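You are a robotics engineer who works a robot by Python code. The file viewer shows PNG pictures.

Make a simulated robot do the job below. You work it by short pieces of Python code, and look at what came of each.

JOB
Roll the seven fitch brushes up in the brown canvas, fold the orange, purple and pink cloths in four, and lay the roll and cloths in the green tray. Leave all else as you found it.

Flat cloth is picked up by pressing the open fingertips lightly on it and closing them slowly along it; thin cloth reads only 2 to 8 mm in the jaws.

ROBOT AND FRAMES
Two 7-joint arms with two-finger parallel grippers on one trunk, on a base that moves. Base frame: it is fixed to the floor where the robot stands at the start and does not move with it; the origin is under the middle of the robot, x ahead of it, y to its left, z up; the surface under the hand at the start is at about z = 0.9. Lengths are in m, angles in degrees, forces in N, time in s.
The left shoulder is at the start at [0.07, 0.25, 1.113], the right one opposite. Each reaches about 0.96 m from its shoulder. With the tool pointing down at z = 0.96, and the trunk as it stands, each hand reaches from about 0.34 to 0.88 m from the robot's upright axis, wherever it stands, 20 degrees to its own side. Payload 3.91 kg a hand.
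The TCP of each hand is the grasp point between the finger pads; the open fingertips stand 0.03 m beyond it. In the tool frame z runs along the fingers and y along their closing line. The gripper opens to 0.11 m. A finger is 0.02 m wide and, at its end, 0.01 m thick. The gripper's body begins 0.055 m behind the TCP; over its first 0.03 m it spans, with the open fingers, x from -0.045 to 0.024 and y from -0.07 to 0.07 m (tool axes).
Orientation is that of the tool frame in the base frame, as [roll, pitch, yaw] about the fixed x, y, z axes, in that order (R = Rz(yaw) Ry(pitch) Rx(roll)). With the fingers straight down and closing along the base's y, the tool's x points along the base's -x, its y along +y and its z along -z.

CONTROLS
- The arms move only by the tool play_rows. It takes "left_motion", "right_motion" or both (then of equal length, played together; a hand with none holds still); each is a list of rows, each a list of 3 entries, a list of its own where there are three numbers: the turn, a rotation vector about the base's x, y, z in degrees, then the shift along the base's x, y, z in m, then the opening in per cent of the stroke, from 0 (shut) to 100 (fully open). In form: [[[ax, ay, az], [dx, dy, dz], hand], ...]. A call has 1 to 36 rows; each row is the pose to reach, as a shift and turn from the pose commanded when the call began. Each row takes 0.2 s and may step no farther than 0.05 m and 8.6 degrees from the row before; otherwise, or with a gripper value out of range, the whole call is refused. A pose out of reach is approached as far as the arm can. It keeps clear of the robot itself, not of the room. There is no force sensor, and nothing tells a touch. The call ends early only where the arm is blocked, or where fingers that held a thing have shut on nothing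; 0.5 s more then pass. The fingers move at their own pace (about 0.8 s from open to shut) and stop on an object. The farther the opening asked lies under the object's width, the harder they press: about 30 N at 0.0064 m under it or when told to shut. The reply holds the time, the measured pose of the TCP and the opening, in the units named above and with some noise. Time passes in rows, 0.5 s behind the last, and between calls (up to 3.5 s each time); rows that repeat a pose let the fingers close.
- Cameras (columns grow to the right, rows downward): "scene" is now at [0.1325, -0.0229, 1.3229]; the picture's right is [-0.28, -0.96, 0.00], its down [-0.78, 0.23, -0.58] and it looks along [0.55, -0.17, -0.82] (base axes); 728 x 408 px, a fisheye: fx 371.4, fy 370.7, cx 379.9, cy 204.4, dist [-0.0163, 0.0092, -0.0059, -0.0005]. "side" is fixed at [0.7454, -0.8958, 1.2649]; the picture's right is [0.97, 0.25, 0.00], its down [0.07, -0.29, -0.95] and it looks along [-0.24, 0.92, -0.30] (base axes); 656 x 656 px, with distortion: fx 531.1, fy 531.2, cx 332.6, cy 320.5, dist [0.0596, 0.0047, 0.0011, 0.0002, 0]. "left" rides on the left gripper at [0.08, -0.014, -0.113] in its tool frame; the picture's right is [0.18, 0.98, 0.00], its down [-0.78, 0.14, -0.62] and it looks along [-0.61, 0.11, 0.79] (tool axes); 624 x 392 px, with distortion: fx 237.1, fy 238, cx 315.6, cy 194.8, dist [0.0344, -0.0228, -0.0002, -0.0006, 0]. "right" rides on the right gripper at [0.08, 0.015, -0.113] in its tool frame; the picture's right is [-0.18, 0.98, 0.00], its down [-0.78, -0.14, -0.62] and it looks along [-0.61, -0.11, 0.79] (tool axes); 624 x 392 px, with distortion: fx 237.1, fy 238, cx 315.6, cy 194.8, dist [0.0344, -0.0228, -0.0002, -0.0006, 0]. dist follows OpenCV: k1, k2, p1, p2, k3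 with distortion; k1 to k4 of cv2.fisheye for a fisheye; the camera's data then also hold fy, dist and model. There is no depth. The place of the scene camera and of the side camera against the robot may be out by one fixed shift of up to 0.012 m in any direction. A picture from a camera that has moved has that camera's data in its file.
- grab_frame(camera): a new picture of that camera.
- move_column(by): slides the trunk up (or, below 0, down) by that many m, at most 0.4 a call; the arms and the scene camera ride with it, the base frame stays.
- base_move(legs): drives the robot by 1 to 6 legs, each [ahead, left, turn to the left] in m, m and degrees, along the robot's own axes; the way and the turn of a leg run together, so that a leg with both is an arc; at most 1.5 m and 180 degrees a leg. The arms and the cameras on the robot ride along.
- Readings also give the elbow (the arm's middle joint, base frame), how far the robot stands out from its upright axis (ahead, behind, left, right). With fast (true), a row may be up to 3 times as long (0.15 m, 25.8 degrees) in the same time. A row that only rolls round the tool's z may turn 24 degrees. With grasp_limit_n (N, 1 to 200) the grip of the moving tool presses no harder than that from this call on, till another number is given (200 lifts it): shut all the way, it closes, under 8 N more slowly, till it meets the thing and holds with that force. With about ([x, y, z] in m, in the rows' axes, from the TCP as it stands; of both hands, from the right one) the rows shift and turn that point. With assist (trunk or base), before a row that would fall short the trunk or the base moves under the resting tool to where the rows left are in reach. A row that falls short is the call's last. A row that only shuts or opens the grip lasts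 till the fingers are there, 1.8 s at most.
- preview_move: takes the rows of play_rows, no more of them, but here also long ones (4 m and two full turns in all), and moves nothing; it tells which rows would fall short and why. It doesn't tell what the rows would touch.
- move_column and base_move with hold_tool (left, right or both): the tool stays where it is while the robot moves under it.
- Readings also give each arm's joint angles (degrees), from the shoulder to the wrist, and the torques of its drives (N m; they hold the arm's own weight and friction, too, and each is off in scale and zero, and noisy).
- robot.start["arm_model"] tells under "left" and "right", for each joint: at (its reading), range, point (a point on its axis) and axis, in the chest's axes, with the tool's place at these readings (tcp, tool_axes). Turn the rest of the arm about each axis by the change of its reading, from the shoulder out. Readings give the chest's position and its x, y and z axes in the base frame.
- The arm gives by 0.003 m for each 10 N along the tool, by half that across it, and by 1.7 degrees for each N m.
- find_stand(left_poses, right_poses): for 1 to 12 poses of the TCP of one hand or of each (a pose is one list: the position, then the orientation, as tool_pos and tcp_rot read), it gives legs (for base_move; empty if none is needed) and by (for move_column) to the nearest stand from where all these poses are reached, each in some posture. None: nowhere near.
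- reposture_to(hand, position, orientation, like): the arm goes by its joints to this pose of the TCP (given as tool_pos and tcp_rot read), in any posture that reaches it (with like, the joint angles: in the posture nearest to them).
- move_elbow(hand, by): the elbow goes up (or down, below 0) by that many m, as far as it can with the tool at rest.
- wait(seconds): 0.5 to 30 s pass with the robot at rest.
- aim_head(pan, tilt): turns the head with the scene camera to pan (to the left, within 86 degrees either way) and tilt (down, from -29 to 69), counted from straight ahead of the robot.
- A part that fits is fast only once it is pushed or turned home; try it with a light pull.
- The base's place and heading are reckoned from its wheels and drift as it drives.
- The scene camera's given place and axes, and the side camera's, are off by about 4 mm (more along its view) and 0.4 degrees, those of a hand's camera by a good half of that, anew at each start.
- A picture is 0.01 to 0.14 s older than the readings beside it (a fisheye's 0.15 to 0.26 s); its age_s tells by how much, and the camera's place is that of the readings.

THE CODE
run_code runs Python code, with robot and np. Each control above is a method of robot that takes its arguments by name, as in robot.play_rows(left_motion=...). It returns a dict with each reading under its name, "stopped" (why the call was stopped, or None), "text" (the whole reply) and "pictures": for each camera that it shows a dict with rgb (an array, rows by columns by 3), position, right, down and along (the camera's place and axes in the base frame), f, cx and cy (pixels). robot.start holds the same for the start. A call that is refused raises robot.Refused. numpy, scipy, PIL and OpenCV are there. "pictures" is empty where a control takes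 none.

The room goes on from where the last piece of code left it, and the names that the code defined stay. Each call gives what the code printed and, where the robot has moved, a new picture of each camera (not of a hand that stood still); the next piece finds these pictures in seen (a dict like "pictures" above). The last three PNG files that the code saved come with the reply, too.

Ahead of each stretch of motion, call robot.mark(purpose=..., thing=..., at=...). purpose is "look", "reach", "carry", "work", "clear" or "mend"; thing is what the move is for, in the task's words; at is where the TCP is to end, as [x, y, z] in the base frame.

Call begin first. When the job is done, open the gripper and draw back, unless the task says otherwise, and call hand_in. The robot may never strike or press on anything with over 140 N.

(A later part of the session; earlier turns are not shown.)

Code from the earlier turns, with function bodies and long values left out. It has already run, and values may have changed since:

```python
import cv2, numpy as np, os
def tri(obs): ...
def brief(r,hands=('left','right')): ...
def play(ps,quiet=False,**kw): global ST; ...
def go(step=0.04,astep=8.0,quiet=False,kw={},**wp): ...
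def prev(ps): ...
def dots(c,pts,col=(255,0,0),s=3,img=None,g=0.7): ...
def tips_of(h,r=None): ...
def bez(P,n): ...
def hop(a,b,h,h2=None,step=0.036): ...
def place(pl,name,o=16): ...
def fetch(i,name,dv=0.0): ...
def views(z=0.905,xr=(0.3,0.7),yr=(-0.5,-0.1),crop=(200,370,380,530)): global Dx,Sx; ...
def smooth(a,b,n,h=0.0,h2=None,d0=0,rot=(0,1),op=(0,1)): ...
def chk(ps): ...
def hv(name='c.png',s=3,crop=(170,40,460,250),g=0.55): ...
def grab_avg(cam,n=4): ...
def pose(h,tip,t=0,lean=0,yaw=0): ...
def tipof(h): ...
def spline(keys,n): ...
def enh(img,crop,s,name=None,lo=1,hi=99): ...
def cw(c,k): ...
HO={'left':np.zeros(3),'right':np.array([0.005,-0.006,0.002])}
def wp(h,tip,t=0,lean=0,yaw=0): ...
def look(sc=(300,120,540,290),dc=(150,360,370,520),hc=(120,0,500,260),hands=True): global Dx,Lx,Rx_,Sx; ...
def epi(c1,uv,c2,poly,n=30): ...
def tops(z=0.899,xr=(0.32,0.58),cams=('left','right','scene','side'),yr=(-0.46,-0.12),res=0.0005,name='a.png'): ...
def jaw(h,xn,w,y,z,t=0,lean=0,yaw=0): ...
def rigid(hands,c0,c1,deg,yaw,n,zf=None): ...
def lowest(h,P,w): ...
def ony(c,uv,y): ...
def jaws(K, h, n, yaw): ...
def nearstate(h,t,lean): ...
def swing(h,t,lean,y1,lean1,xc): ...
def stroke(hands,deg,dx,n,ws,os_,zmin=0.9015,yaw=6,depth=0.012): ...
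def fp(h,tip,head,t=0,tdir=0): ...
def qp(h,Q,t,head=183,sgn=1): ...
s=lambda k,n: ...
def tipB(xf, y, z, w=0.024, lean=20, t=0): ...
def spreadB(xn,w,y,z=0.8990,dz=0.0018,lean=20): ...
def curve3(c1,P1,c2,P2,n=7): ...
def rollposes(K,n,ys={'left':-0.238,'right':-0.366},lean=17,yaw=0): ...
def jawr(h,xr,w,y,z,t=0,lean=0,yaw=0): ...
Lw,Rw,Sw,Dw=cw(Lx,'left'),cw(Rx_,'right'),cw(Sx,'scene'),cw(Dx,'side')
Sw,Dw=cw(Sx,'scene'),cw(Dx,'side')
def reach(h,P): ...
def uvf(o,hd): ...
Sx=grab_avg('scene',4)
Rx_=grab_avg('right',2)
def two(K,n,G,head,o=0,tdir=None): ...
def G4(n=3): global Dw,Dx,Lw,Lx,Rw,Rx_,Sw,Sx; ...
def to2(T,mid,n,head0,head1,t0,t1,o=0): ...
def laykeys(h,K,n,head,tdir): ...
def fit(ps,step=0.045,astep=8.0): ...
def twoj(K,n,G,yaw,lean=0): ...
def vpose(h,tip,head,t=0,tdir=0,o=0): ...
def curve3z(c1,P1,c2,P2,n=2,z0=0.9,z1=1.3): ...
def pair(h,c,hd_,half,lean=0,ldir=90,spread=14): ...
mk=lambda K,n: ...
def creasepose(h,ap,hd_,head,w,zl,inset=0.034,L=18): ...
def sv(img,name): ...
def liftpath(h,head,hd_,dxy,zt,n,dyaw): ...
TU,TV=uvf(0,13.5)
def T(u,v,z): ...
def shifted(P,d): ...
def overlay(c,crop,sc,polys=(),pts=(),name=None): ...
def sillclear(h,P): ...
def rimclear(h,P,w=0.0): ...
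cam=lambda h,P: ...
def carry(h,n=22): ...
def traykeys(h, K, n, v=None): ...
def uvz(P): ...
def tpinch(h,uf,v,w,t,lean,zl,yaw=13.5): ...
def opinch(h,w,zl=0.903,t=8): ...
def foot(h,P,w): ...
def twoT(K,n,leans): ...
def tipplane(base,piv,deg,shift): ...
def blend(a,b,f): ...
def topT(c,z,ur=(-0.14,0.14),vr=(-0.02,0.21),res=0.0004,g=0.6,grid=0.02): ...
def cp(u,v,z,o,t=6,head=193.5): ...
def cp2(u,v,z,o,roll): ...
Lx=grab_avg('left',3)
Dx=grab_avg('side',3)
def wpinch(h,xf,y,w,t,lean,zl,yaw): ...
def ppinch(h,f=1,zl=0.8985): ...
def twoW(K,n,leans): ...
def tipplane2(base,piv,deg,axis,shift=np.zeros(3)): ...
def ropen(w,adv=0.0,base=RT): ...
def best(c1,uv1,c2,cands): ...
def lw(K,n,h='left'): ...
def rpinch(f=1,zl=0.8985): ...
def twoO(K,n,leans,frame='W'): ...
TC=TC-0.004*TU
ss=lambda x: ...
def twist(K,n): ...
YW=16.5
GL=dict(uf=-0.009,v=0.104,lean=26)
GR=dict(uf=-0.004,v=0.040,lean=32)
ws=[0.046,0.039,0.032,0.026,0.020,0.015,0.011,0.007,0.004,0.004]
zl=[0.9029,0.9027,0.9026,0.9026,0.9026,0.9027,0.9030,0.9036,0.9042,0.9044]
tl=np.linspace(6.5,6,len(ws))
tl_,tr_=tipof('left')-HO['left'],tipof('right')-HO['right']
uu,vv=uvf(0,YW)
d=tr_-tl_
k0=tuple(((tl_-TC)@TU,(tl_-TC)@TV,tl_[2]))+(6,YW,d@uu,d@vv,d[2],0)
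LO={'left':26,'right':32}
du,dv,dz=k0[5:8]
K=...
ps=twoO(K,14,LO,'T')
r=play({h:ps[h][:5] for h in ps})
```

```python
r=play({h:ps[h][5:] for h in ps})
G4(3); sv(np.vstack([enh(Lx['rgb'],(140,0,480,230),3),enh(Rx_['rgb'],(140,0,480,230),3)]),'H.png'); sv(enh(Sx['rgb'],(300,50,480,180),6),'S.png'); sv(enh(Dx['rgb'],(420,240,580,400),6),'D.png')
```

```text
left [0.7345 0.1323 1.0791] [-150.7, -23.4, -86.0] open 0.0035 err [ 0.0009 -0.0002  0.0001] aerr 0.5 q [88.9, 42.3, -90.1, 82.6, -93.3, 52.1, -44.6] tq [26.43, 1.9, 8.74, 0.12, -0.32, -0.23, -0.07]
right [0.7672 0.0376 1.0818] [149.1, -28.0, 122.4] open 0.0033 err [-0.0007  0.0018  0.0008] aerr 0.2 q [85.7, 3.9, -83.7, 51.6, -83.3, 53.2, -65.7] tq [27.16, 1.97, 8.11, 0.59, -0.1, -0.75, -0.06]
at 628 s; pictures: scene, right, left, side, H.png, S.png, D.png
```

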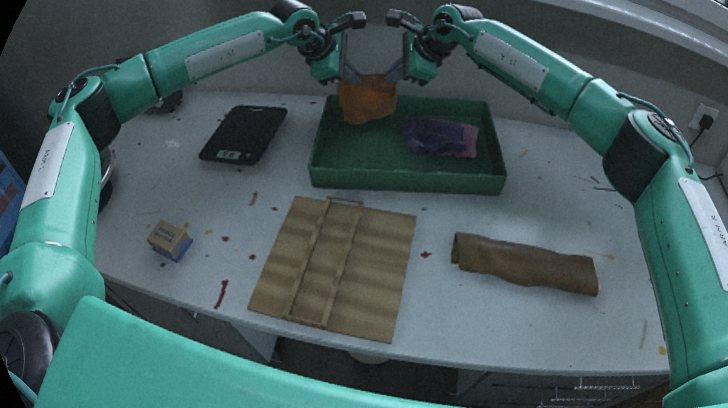

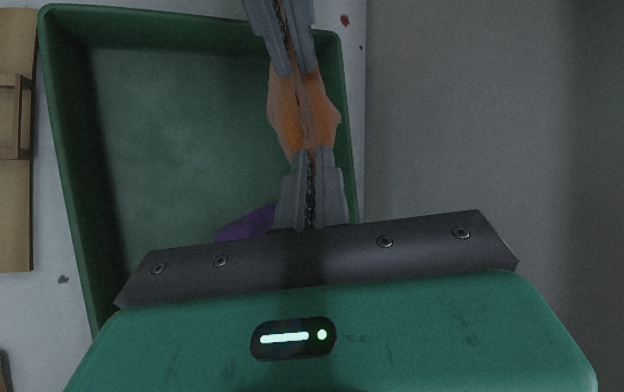

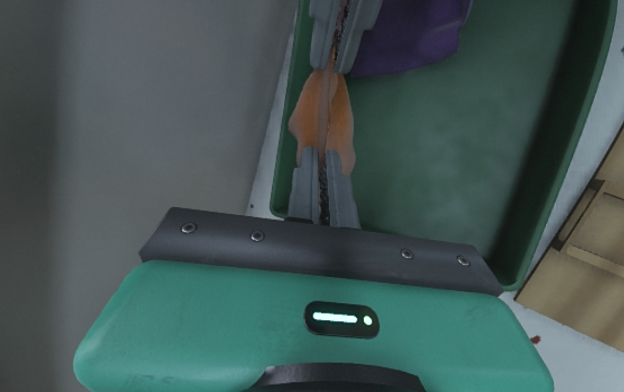

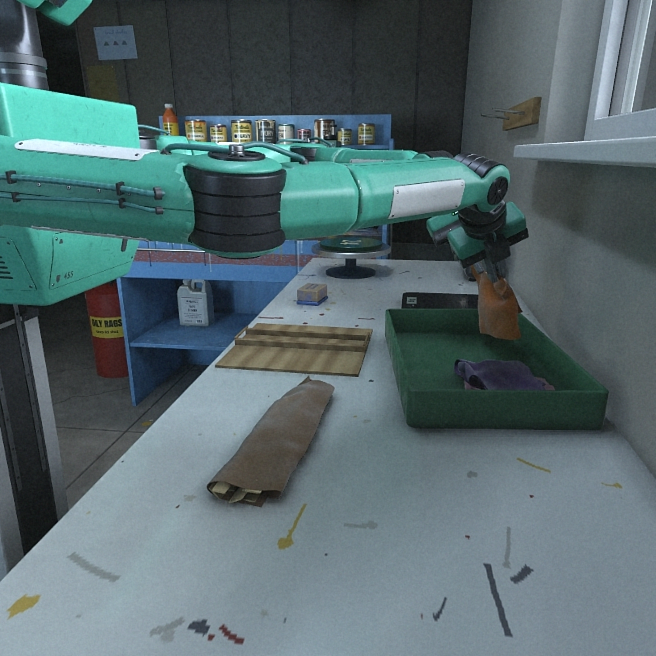

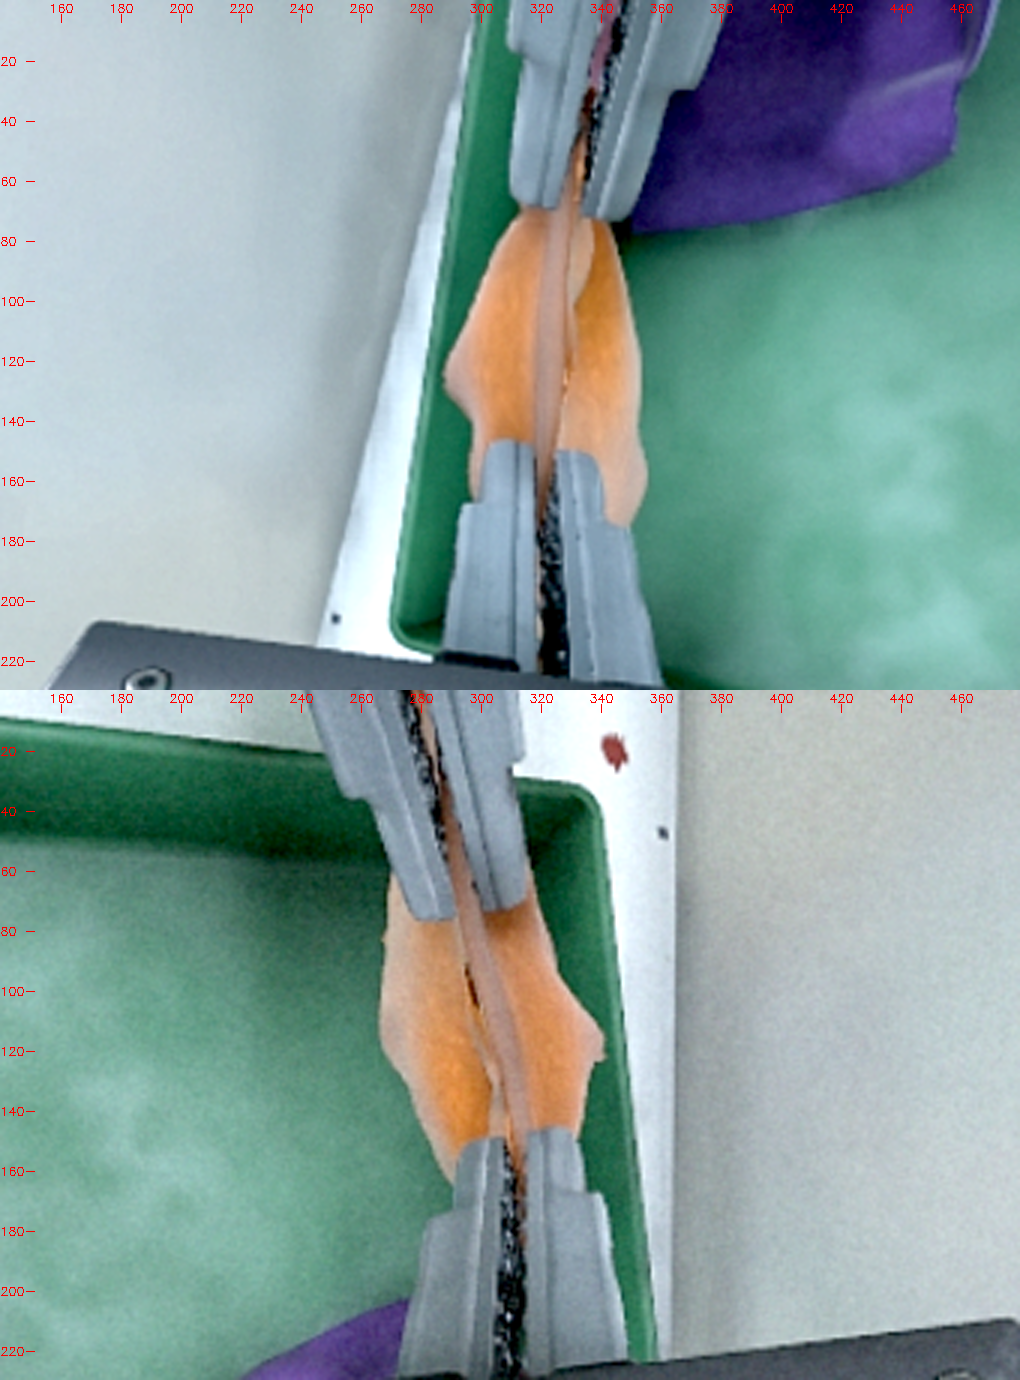

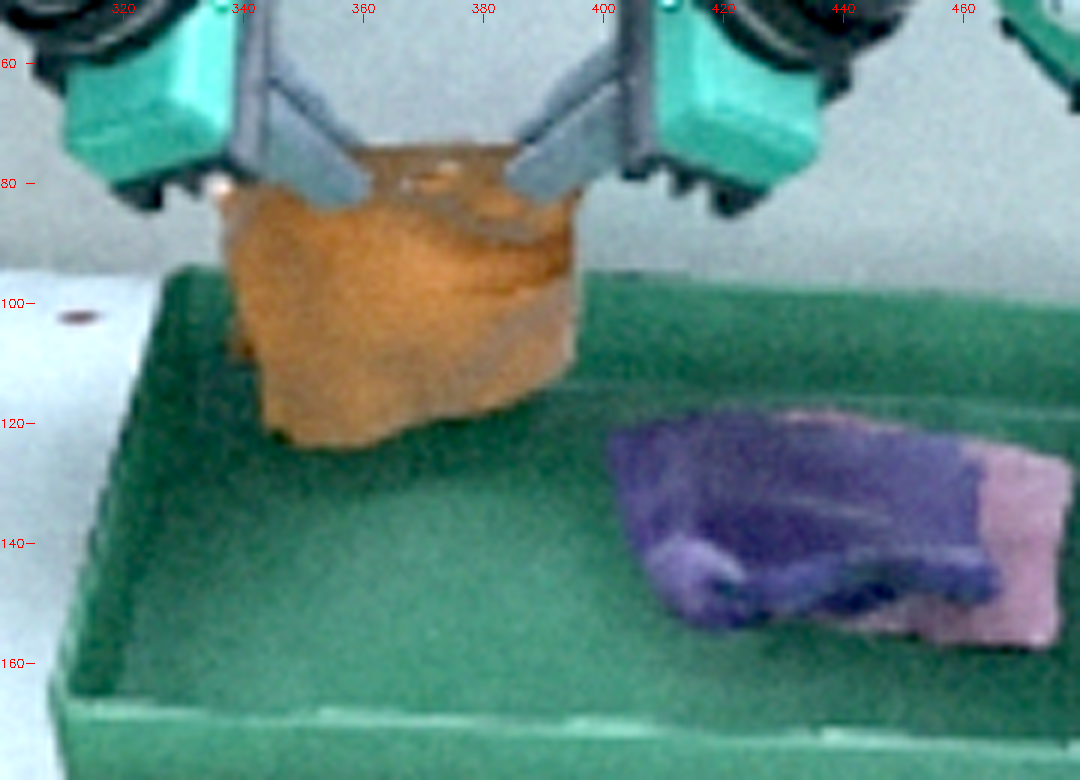

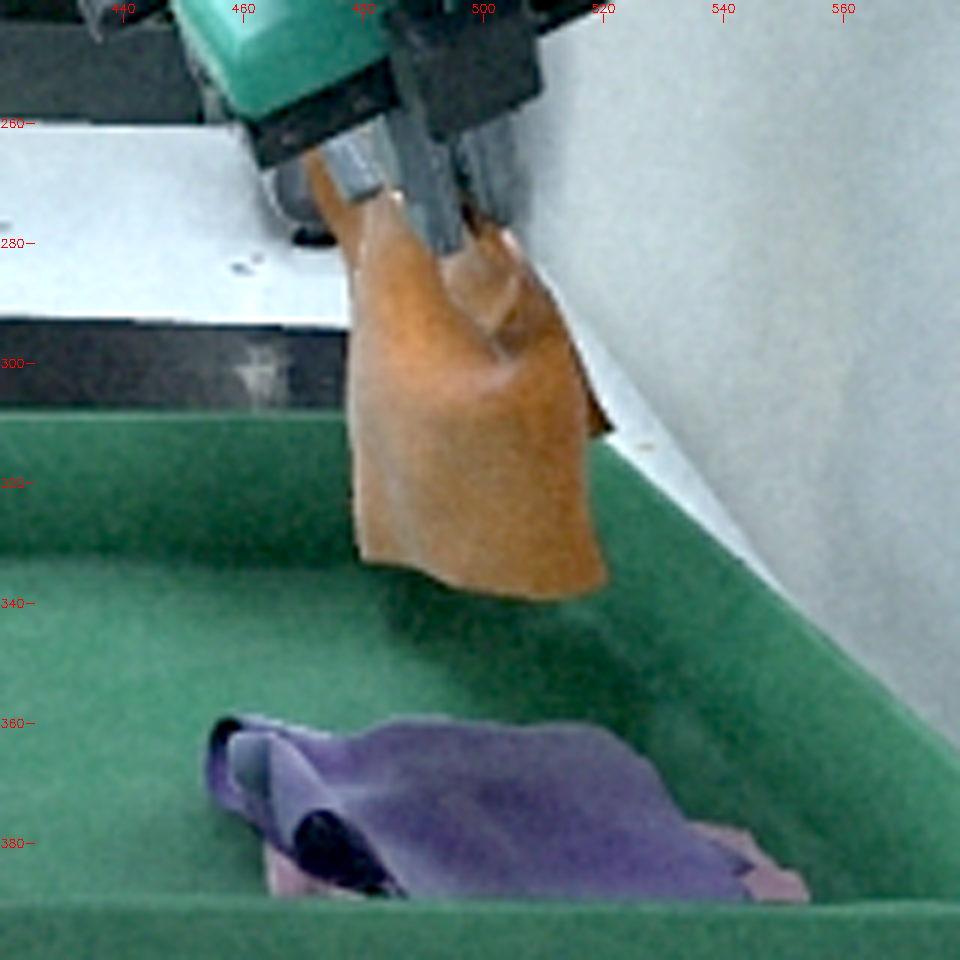

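```python
G4(8)
sv(np.hstack([enh(Sx['rgb'],(325,60,410,135),9,None,0.5,99.5),enh(Dx['rgb'],(455,255,540,345),8,None,0.5,99.5)[:675]]),'S.png')
sv(np.hstack([enh(Lx['rgb'],(270,50,380,190),6),enh(Rx_['rgb'],(250,40,360,180),6)]),'H.png')
def TT(*o):
    p,e=tri([(c,np.array(x,float)) for c,x in o]); return uvz(p),e
print('c1 tip',TT((Lw,(288,126)),(Rw,(340,120))),TT((Lw,(288,126)),(Rw,(340,120)),(Dw,(521,312))))
print('left hem',TT((Sw,(343,120)),(Dw,(479,330))),TT((Sw,(354,124)),(Dw,(481,333))))
print('right hem',TT((Sw,(394,109)),(Dw,(520,336))),TT((Sw,(391,112)),(Dw,(508,339))),TT((Sw,(380,117)),(Dw,(498,338))))
print(uvz(tipof('left')),uvz(tipof('right')-HO['right']))
```

```text
c1 tip (array([0.104, 0.089, 0.987]), [0.0005, 0.0005]) (array([0.111, 0.09 , 0.978]), [0.0027, 0.0026, 0.0044])
left hem (array([0.06 , 0.155, 0.924]), [0.0019, 0.0019]) (array([0.055, 0.128, 0.923]), [0.0027, 0.0027])
right hem (array([0.097, 0.036, 0.946]), [0.0059, 0.0059]) (array([0.081, 0.042, 0.942]), [0.0011, 0.0011]) (array([0.07 , 0.068, 0.934]), [0.0019, 0.0019])
[0.04  0.111 1.055] [0.045 0.045 1.056]
at 628 s; pictures: S.png, H.png
```

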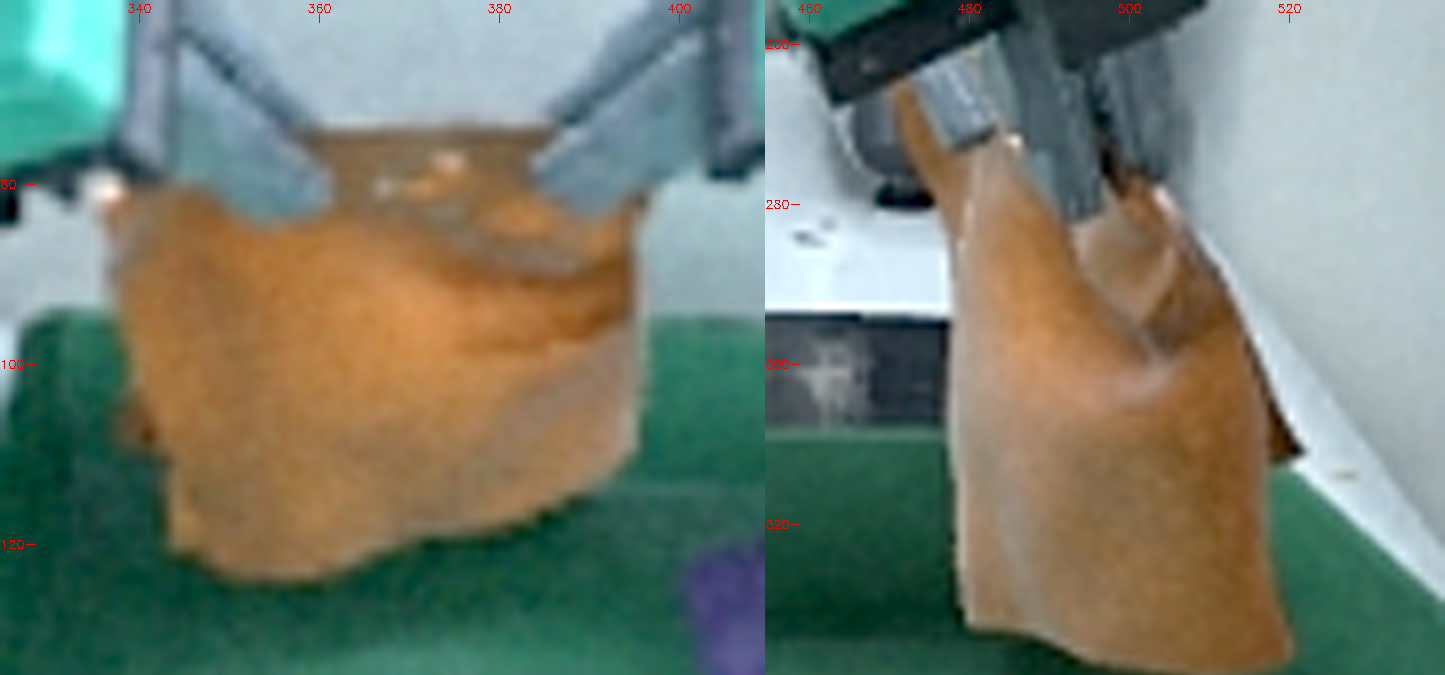

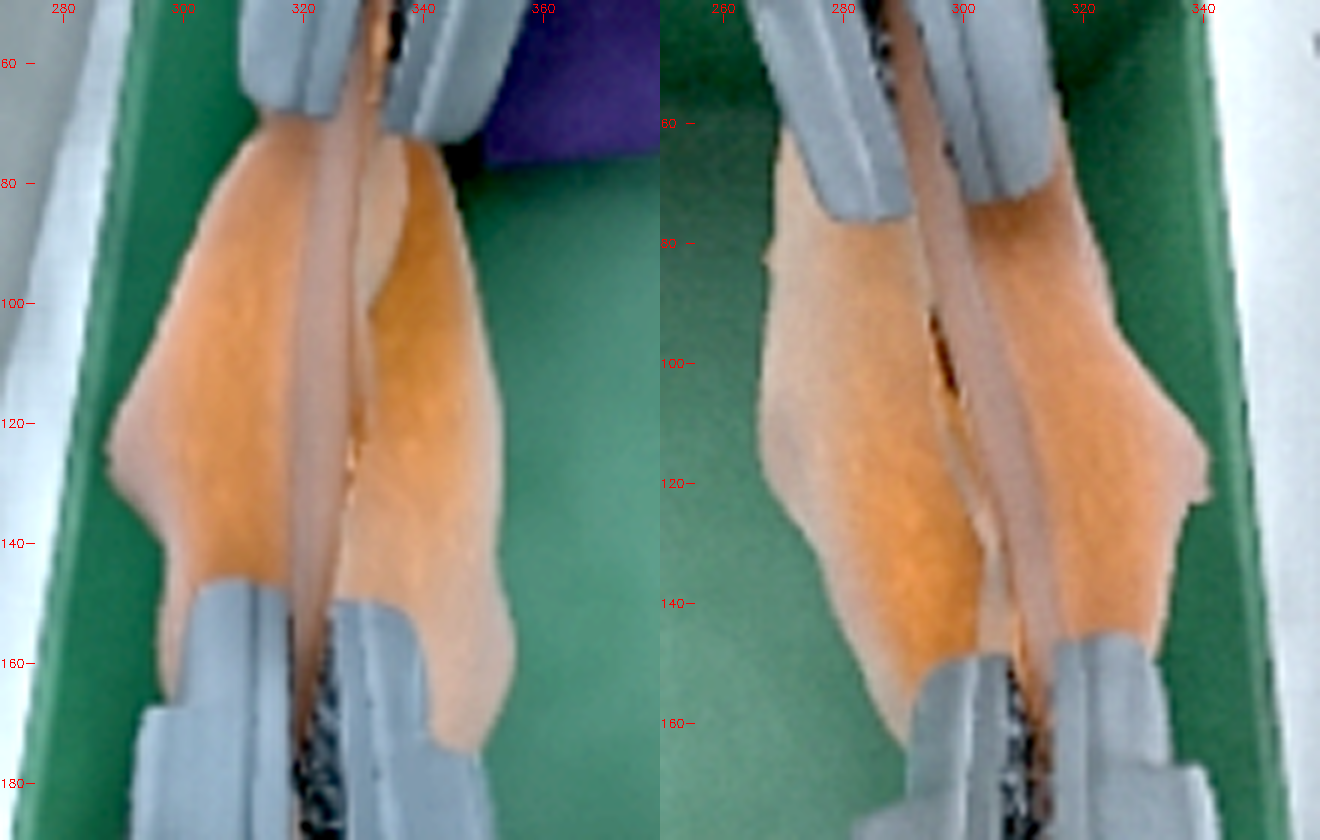

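```python
dv2=dv-0.002
K=[(0.04,0.111,1.055,27,YW,du,dv2,dz,0),(0.068,0.112,1.052,32,8,du,dv2,dz,0),(0.075,0.113,1.041,35,4,du,dv2,dz,0),(0.058,0.113,1.022,35,4,du,dv2,dz,0),(0.03,0.113,0.997,32,6,du,dv2,dz,0),(0.0,0.113,0.966,26,10,du,dv2,dz,0),(-0.022,0.113,0.937,18,14,du,dv2,dz,0),(-0.032,0.113,0.919,11,16.5,du,dv2,dz,0)]
ps=twoO(K,22,LO,'T'); chk(ps)
for h in ps: print(h,[round(rimclear(h,P),3) for P in ps[h]],[round(sillclear(h,P),3) for P in ps[h]])
r=prev(ps)
```

```text
left 22 max step 0.013 max turn 3.7
right 22 max step 0.012 max turn 3.7
left [0.112, 0.111, 0.108, 0.103, 0.099, 0.094, 0.091, 0.088, 0.081, 0.074, 0.068, 0.062, 0.055, 0.048, 0.042, 0.037, 0.032, 0.028, 0.025, 0.02, 0.017, 0.015] [0.079, 0.073, 0.07, 0.07, 0.071, 0.073, 0.077, 0.085, 0.094, 0.104, 0.113, 0.123, 0.133, 0.143, 0.153, 0.162, 0.17, 0.178, 0.183, 0.182, 0.179, 0.176]
right [0.117, 0.114, 0.111, 0.109, 0.105, 0.102, 0.098, 0.097, 0.096, 0.096, 0.088, 0.078, 0.068, 0.059, 0.049, 0.041, 0.034, 0.029, 0.025, 0.023, 0.022, 0.022] [0.054, 0.056, 0.059, 0.063, 0.069, 0.073, 0.077, 0.085, 0.095, 0.104, 0.113, 0.121, 0.129, 0.137, 0.145, 0.149, 0.145, 0.141, 0.136, 0.132, 0.129, 0.126]
every row is in reach
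at 628 s; pictures: scene, side
```

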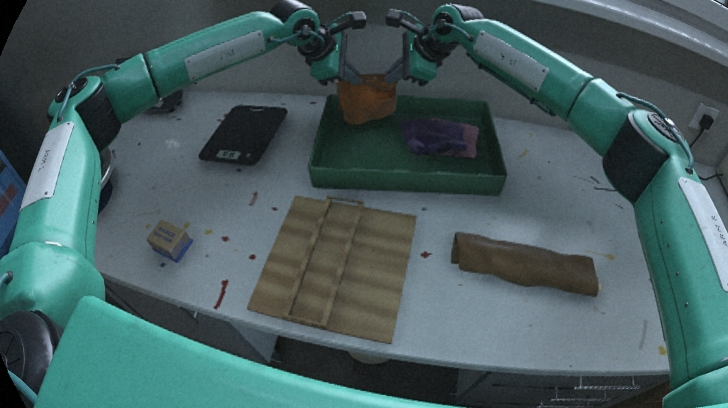

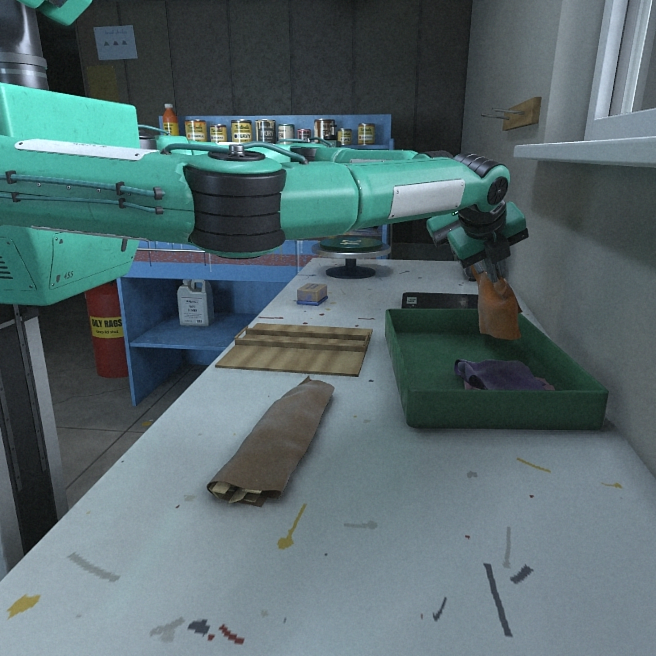

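```python
robot.mark(purpose='carry',thing='orange cloth',at=list(map(float,ps['left'][-1][0])))
r=play({h:ps[h][:12] for h in ps})
G4(3); sv(np.vstack([enh(Lx['rgb'],(180,20,440,220),3),enh(Rx_['rgb'],(180,20,440,220),3)]),'H.png'); sv(enh(Sx['rgb'],(300,50,480,180),6),'S.png'); sv(enh(Dx['rgb'],(420,240,580,400),6),'D.png')
```

```text
left [0.7288 0.1355 1.0247] [-144.2, -21.9, -99.5] open 0.0035 err [ 0.0004 -0.0004  0.0001] aerr 0.4 q [81.3, 44.1, -88.3, 82.5, -91.8, 43.7, -61.7] tq [24.79, 4.25, 8.61, 0.57, -0.29, -0.29, 0.02]
right [0.7448 0.0367 1.0278] [143.0, -26.6, 114.1] open 0.0033 err [-0.0002  0.0013  0.0011] aerr 0.2 q [84.6, 8.1, -94.5, 65.8, -103.2, 39.2, -35.7] tq [25.9, 1.76, 9.48, -0.7, -0.16, -0.31, -0.05]
at 631 s; pictures: scene, right, left, side, H.png, S.png, D.png
```

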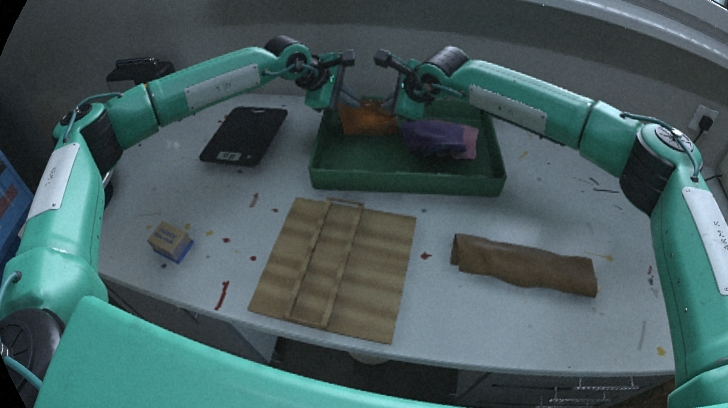

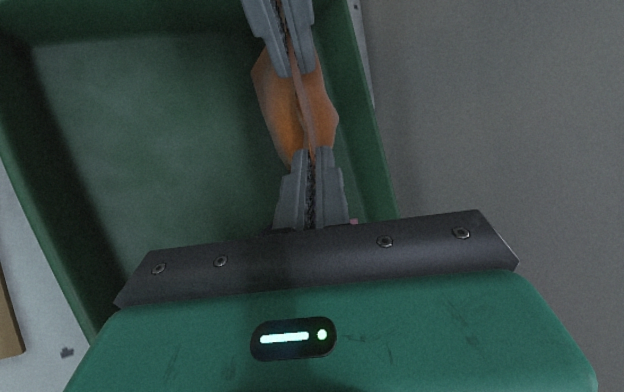

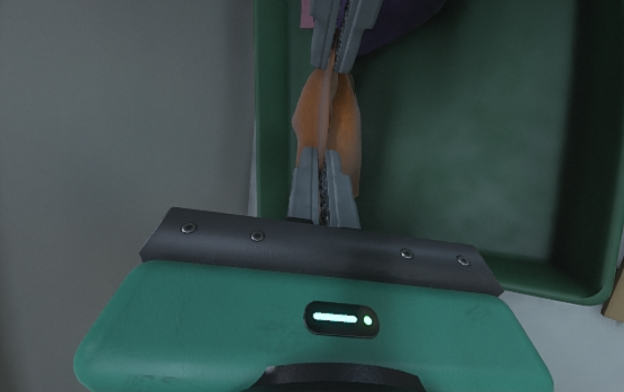

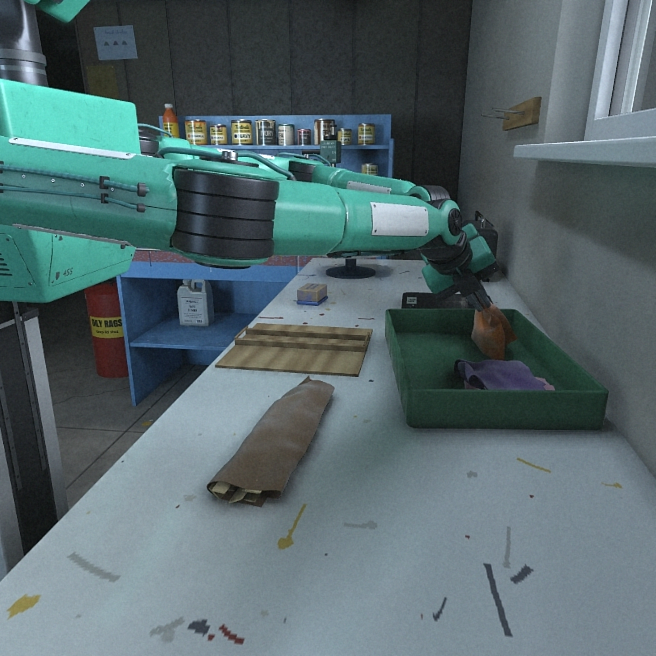

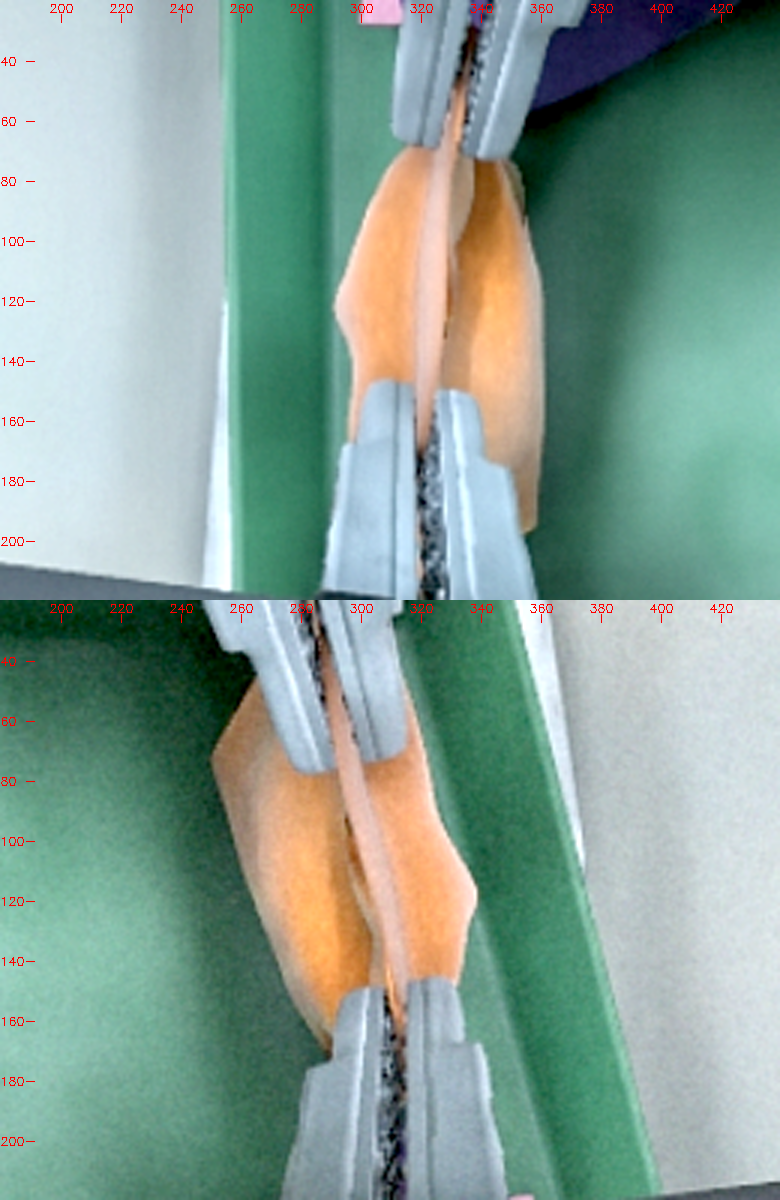

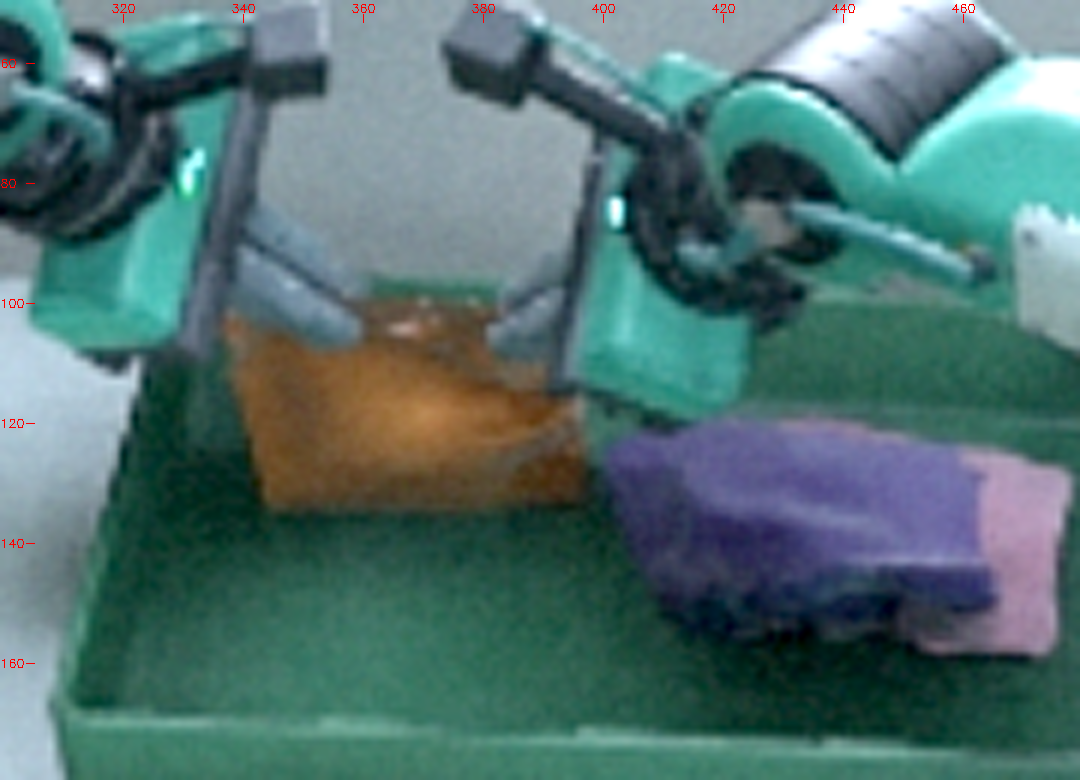

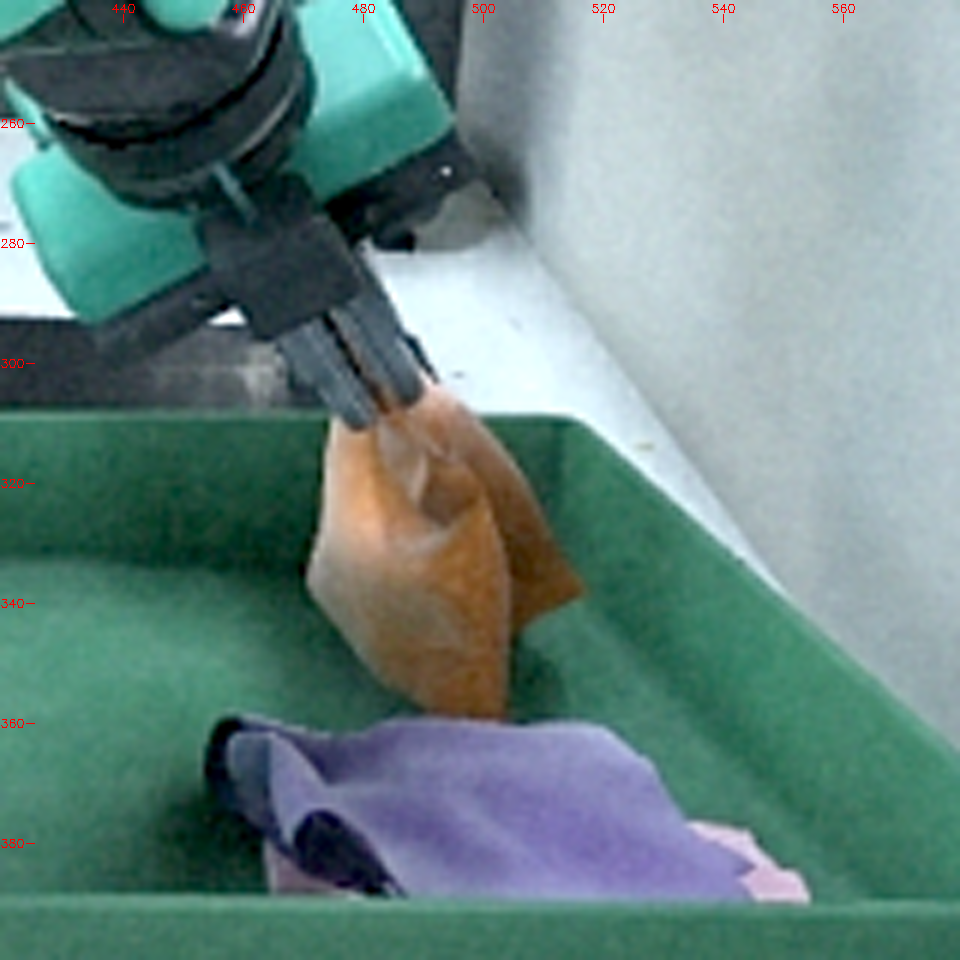

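```python
kk=spline(K,22)[11]; print(kk.round(4))
K=[tuple(kk),(0.011,0.113,0.992,29,7,du,dv2,dz,0),(-0.013,0.113,0.972,23,10,du,dv2,dz,0),(-0.03,0.113,0.946,16,14,du,dv2,dz,0),(-0.037,0.113,0.921,10,16.5,du,dv2,dz,0)]
ps=twoO(K,12,LO,'T'); chk(ps)
for h in ps: print(h,[round(rimclear(h,P),3) for P in ps[h]],[lowest(h,P,0)[1] for P in ps[h]])
r=prev(ps)
if 'every row' in r['text'] and min(rimclear(h,P) for h in ps for P in ps[h])>0.012:
    r=play(ps)
    G4(3); sv(np.vstack([enh(Lx['rgb'],(120,0,440,220),3),enh(Rx_['rgb'],(200,0,520,220),3)]),'H.png'); sv(enh(Sx['rgb'],(300,70,480,200),6),'S.png'); sv(enh(Dx['rgb'],(400,280,560,400),6),'D.png')
```

```text
[ 0.0354  0.113   1.002  32.7483  5.5011  0.0016 -0.0662  0.0013  0.    ]
left 12 max step 0.010 max turn 2.8
right 12 max step 0.009 max turn 2.8
left [0.061, 0.06, 0.058, 0.056, 0.052, 0.049, 0.045, 0.04, 0.034, 0.028, 0.022, 0.017] [1.0171, 1.0157, 1.0139, 1.0114, 1.0078, 1.0037, 0.9991, 0.994, 0.9886, 0.9834, 0.978, 0.9725]
right [0.073, 0.068, 0.063, 0.057, 0.052, 0.046, 0.041, 0.036, 0.031, 0.026, 0.022, 0.02] [1.0127, 1.0113, 1.0094, 1.0067, 1.003, 0.9988, 0.9942, 0.9889, 0.9835, 0.9782, 0.9728, 0.9663]
every row is in reach
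left [0.6656 0.1186 0.9487] [-168.6, -26.0, -78.4] open 0.0035 err [0.0001 0.     0.0011] aerr 0.5 q [77.8, 43.5, -91.0, 84.6, -87.9, 53.1, -44.0] tq [22.1, 4.36, 6.59, 0.62, -0.24, 0.36, -0.01]
right [0.6974 0.0231 0.9502] [168.0, -31.5, 112.8] open 0.0033 err [-0.002   0.0013  0.0008] aerr 0.2 q [76.7, 5.5, -88.0, 55.4, -79.5, 56.2, -61.1] tq [25.04, 1.51, 7.88, 1.18, 0.09, -0.11, 0.03]
at 634 s; pictures: scene, right, left, side, H.png, S.png, D.png
```

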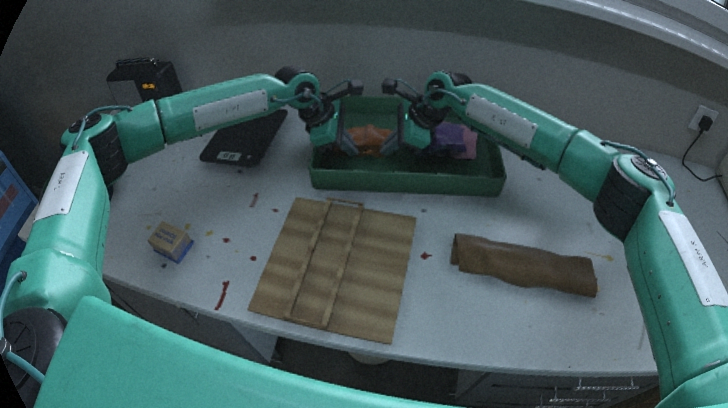

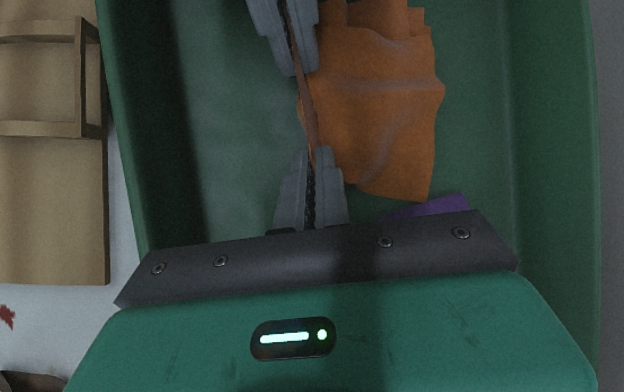

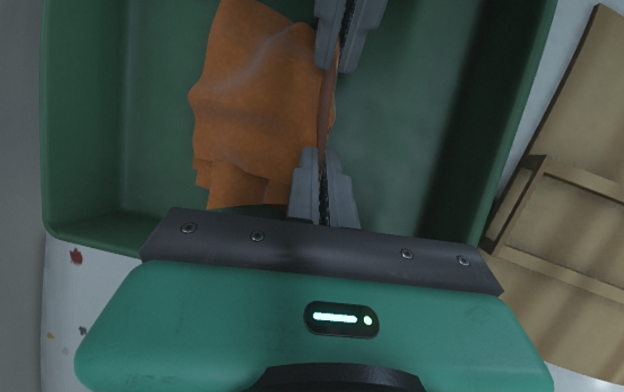

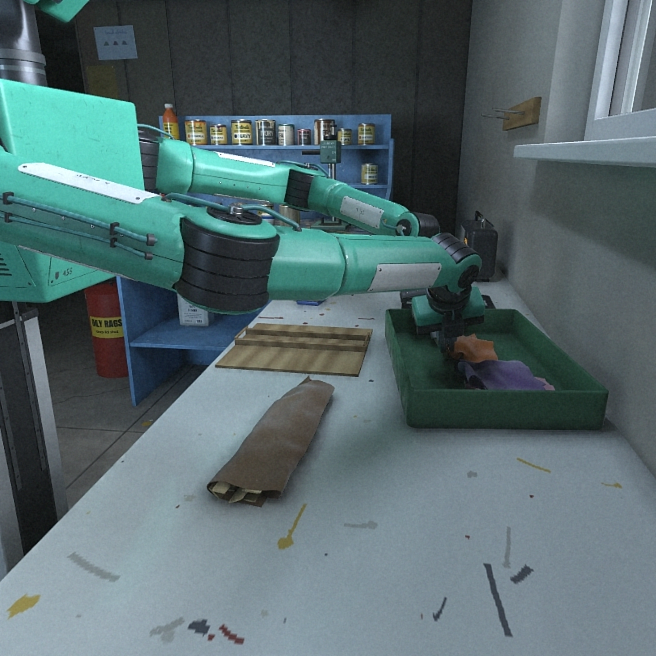

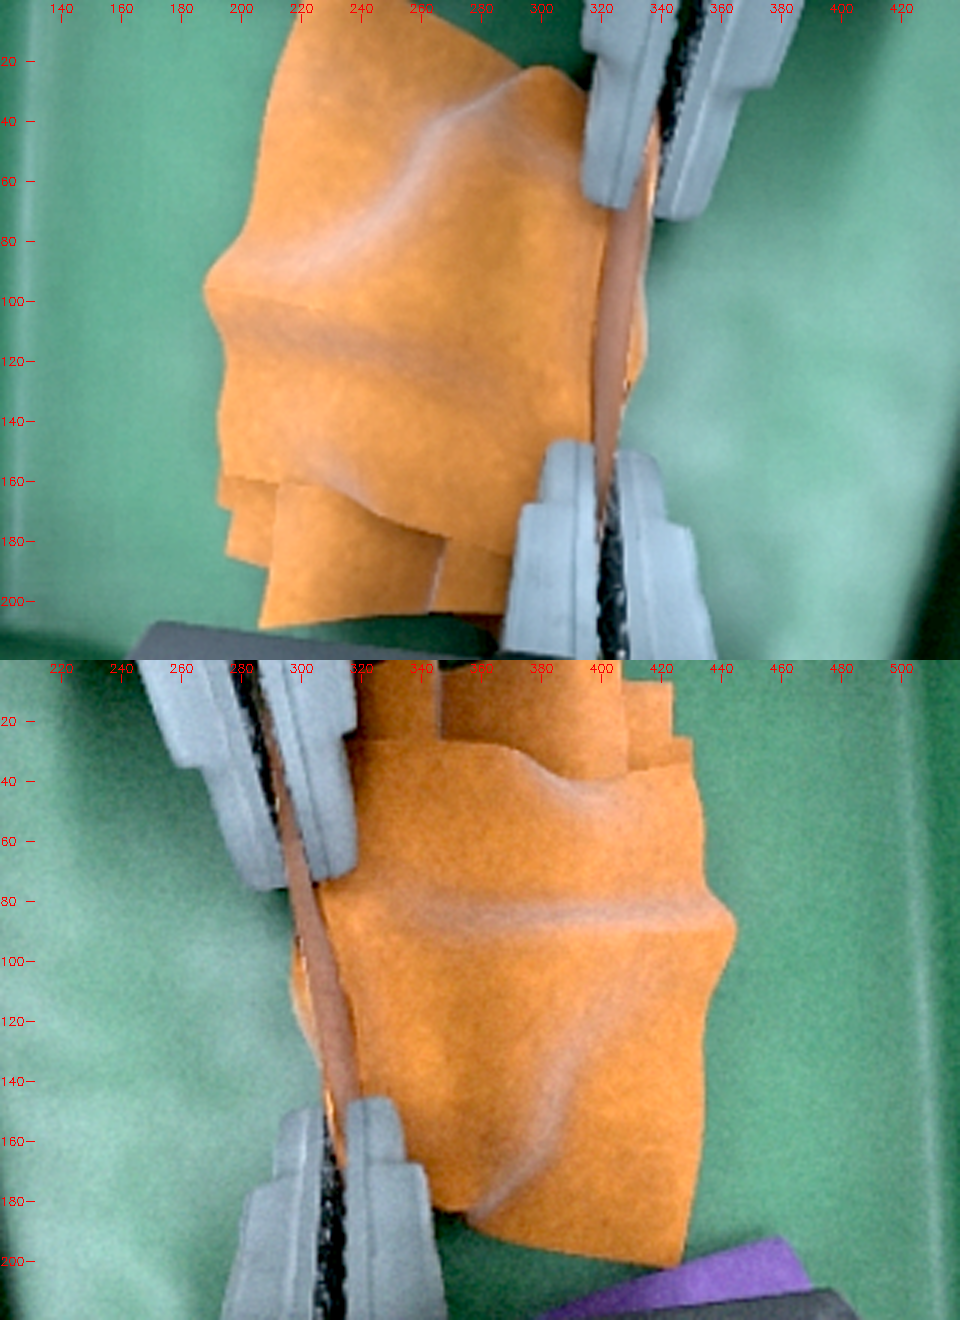

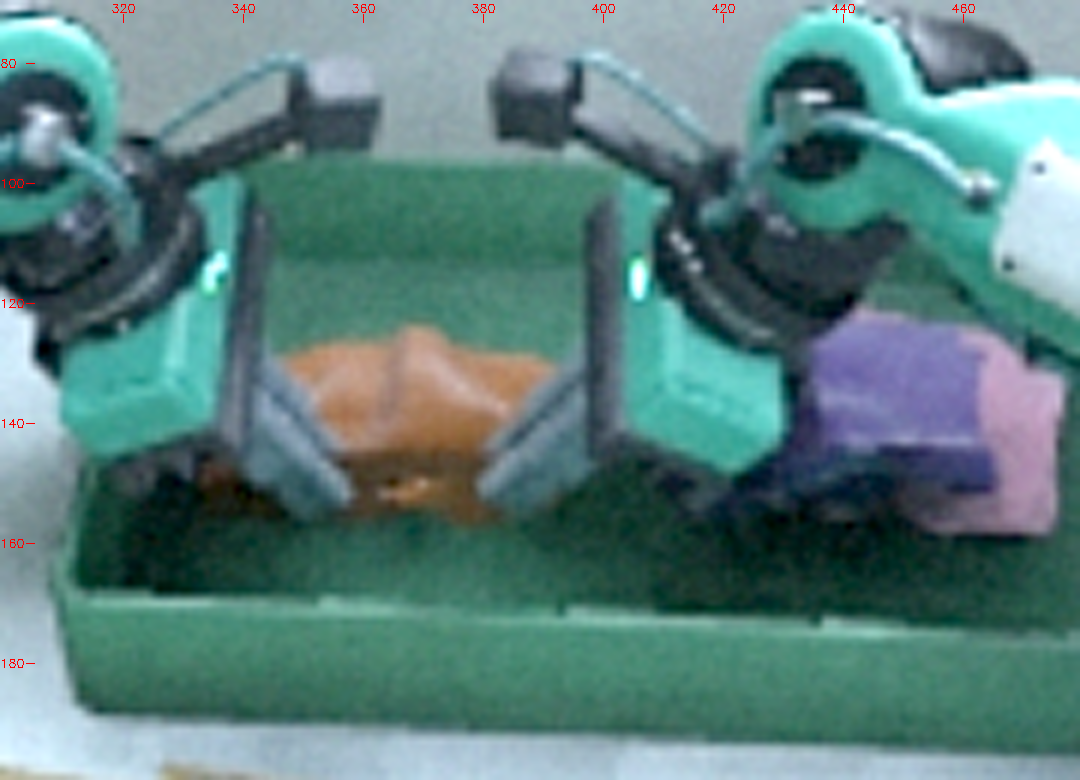

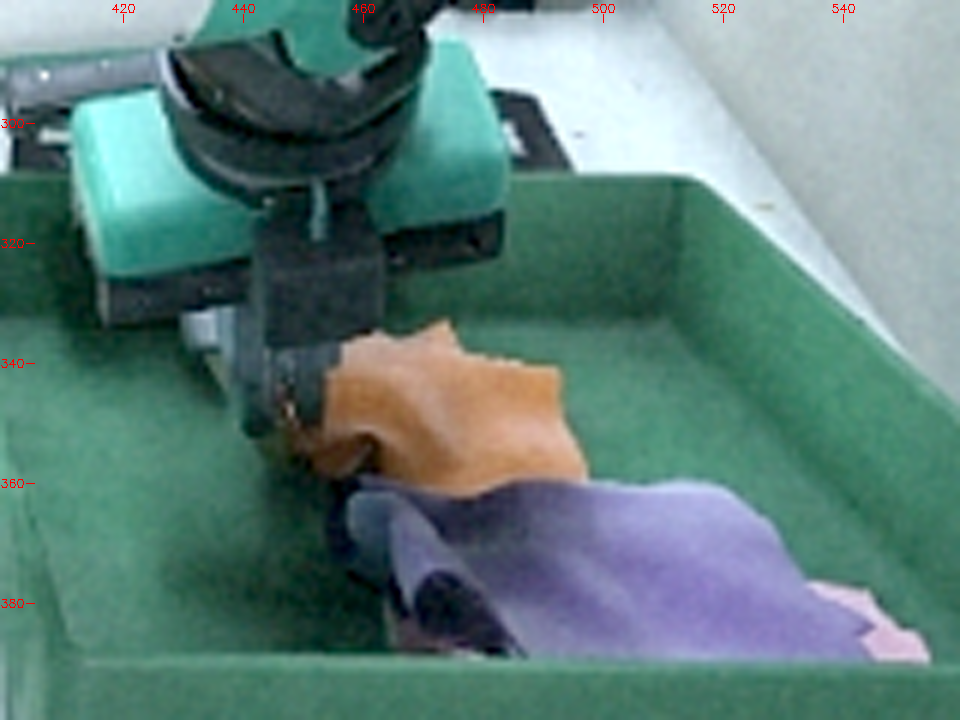

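```python
G4(6)
a=topT(Lw,0.908,ur=(-0.08,0.13),vr=(-0.01,0.2),res=0.0004,g=0.6); b=topT(Rw,0.908,ur=(-0.08,0.13),vr=(-0.01,0.2),res=0.0004,g=0.6);c=topT(Sw,0.908,ur=(-0.08,0.13),vr=(-0.01,0.2),res=0.0004,g=0.6)
sv(np.hstack([a,b,c]),'T.png')
for n,l,r_ in (('c1',(193.5,158),(430,34)),('c4',(192,168),(430,26)),('c3',(195,184),(423,7)),('ridge',(187.5,95),(445,89)),('pleat',(268,179),(346,27)),('hump',(212,161),(408,38)),('sec',(293,23),(356,185))):
    print(n,TT((Lw,l),(Rw,r_)))
sv(np.hstack([enh(Lx['rgb'],(180,120,330,220),6),enh(Rx_['rgb'],(300,0,450,100),6)]),'H.png')
```

```text
c1 (array([0.063, 0.135, 0.902]), [0.002, 0.002])
c4 (array([0.068, 0.144, 0.894]), [0.002, 0.002])
c3 (array([0.061, 0.156, 0.898]), [0.0017, 0.0017])
ridge (array([0.063, 0.089, 0.916]), [0.0019, 0.0019])
pleat (array([-0.005,  0.135,  0.918]), [0.0014, 0.0014])
hump (array([0.047, 0.134, 0.9  ]), [0.0011, 0.0011])
sec (array([-0.002,  0.027,  0.904]), [0.0006, 0.0006])
at 634 s; pictures: T.png, H.png
```

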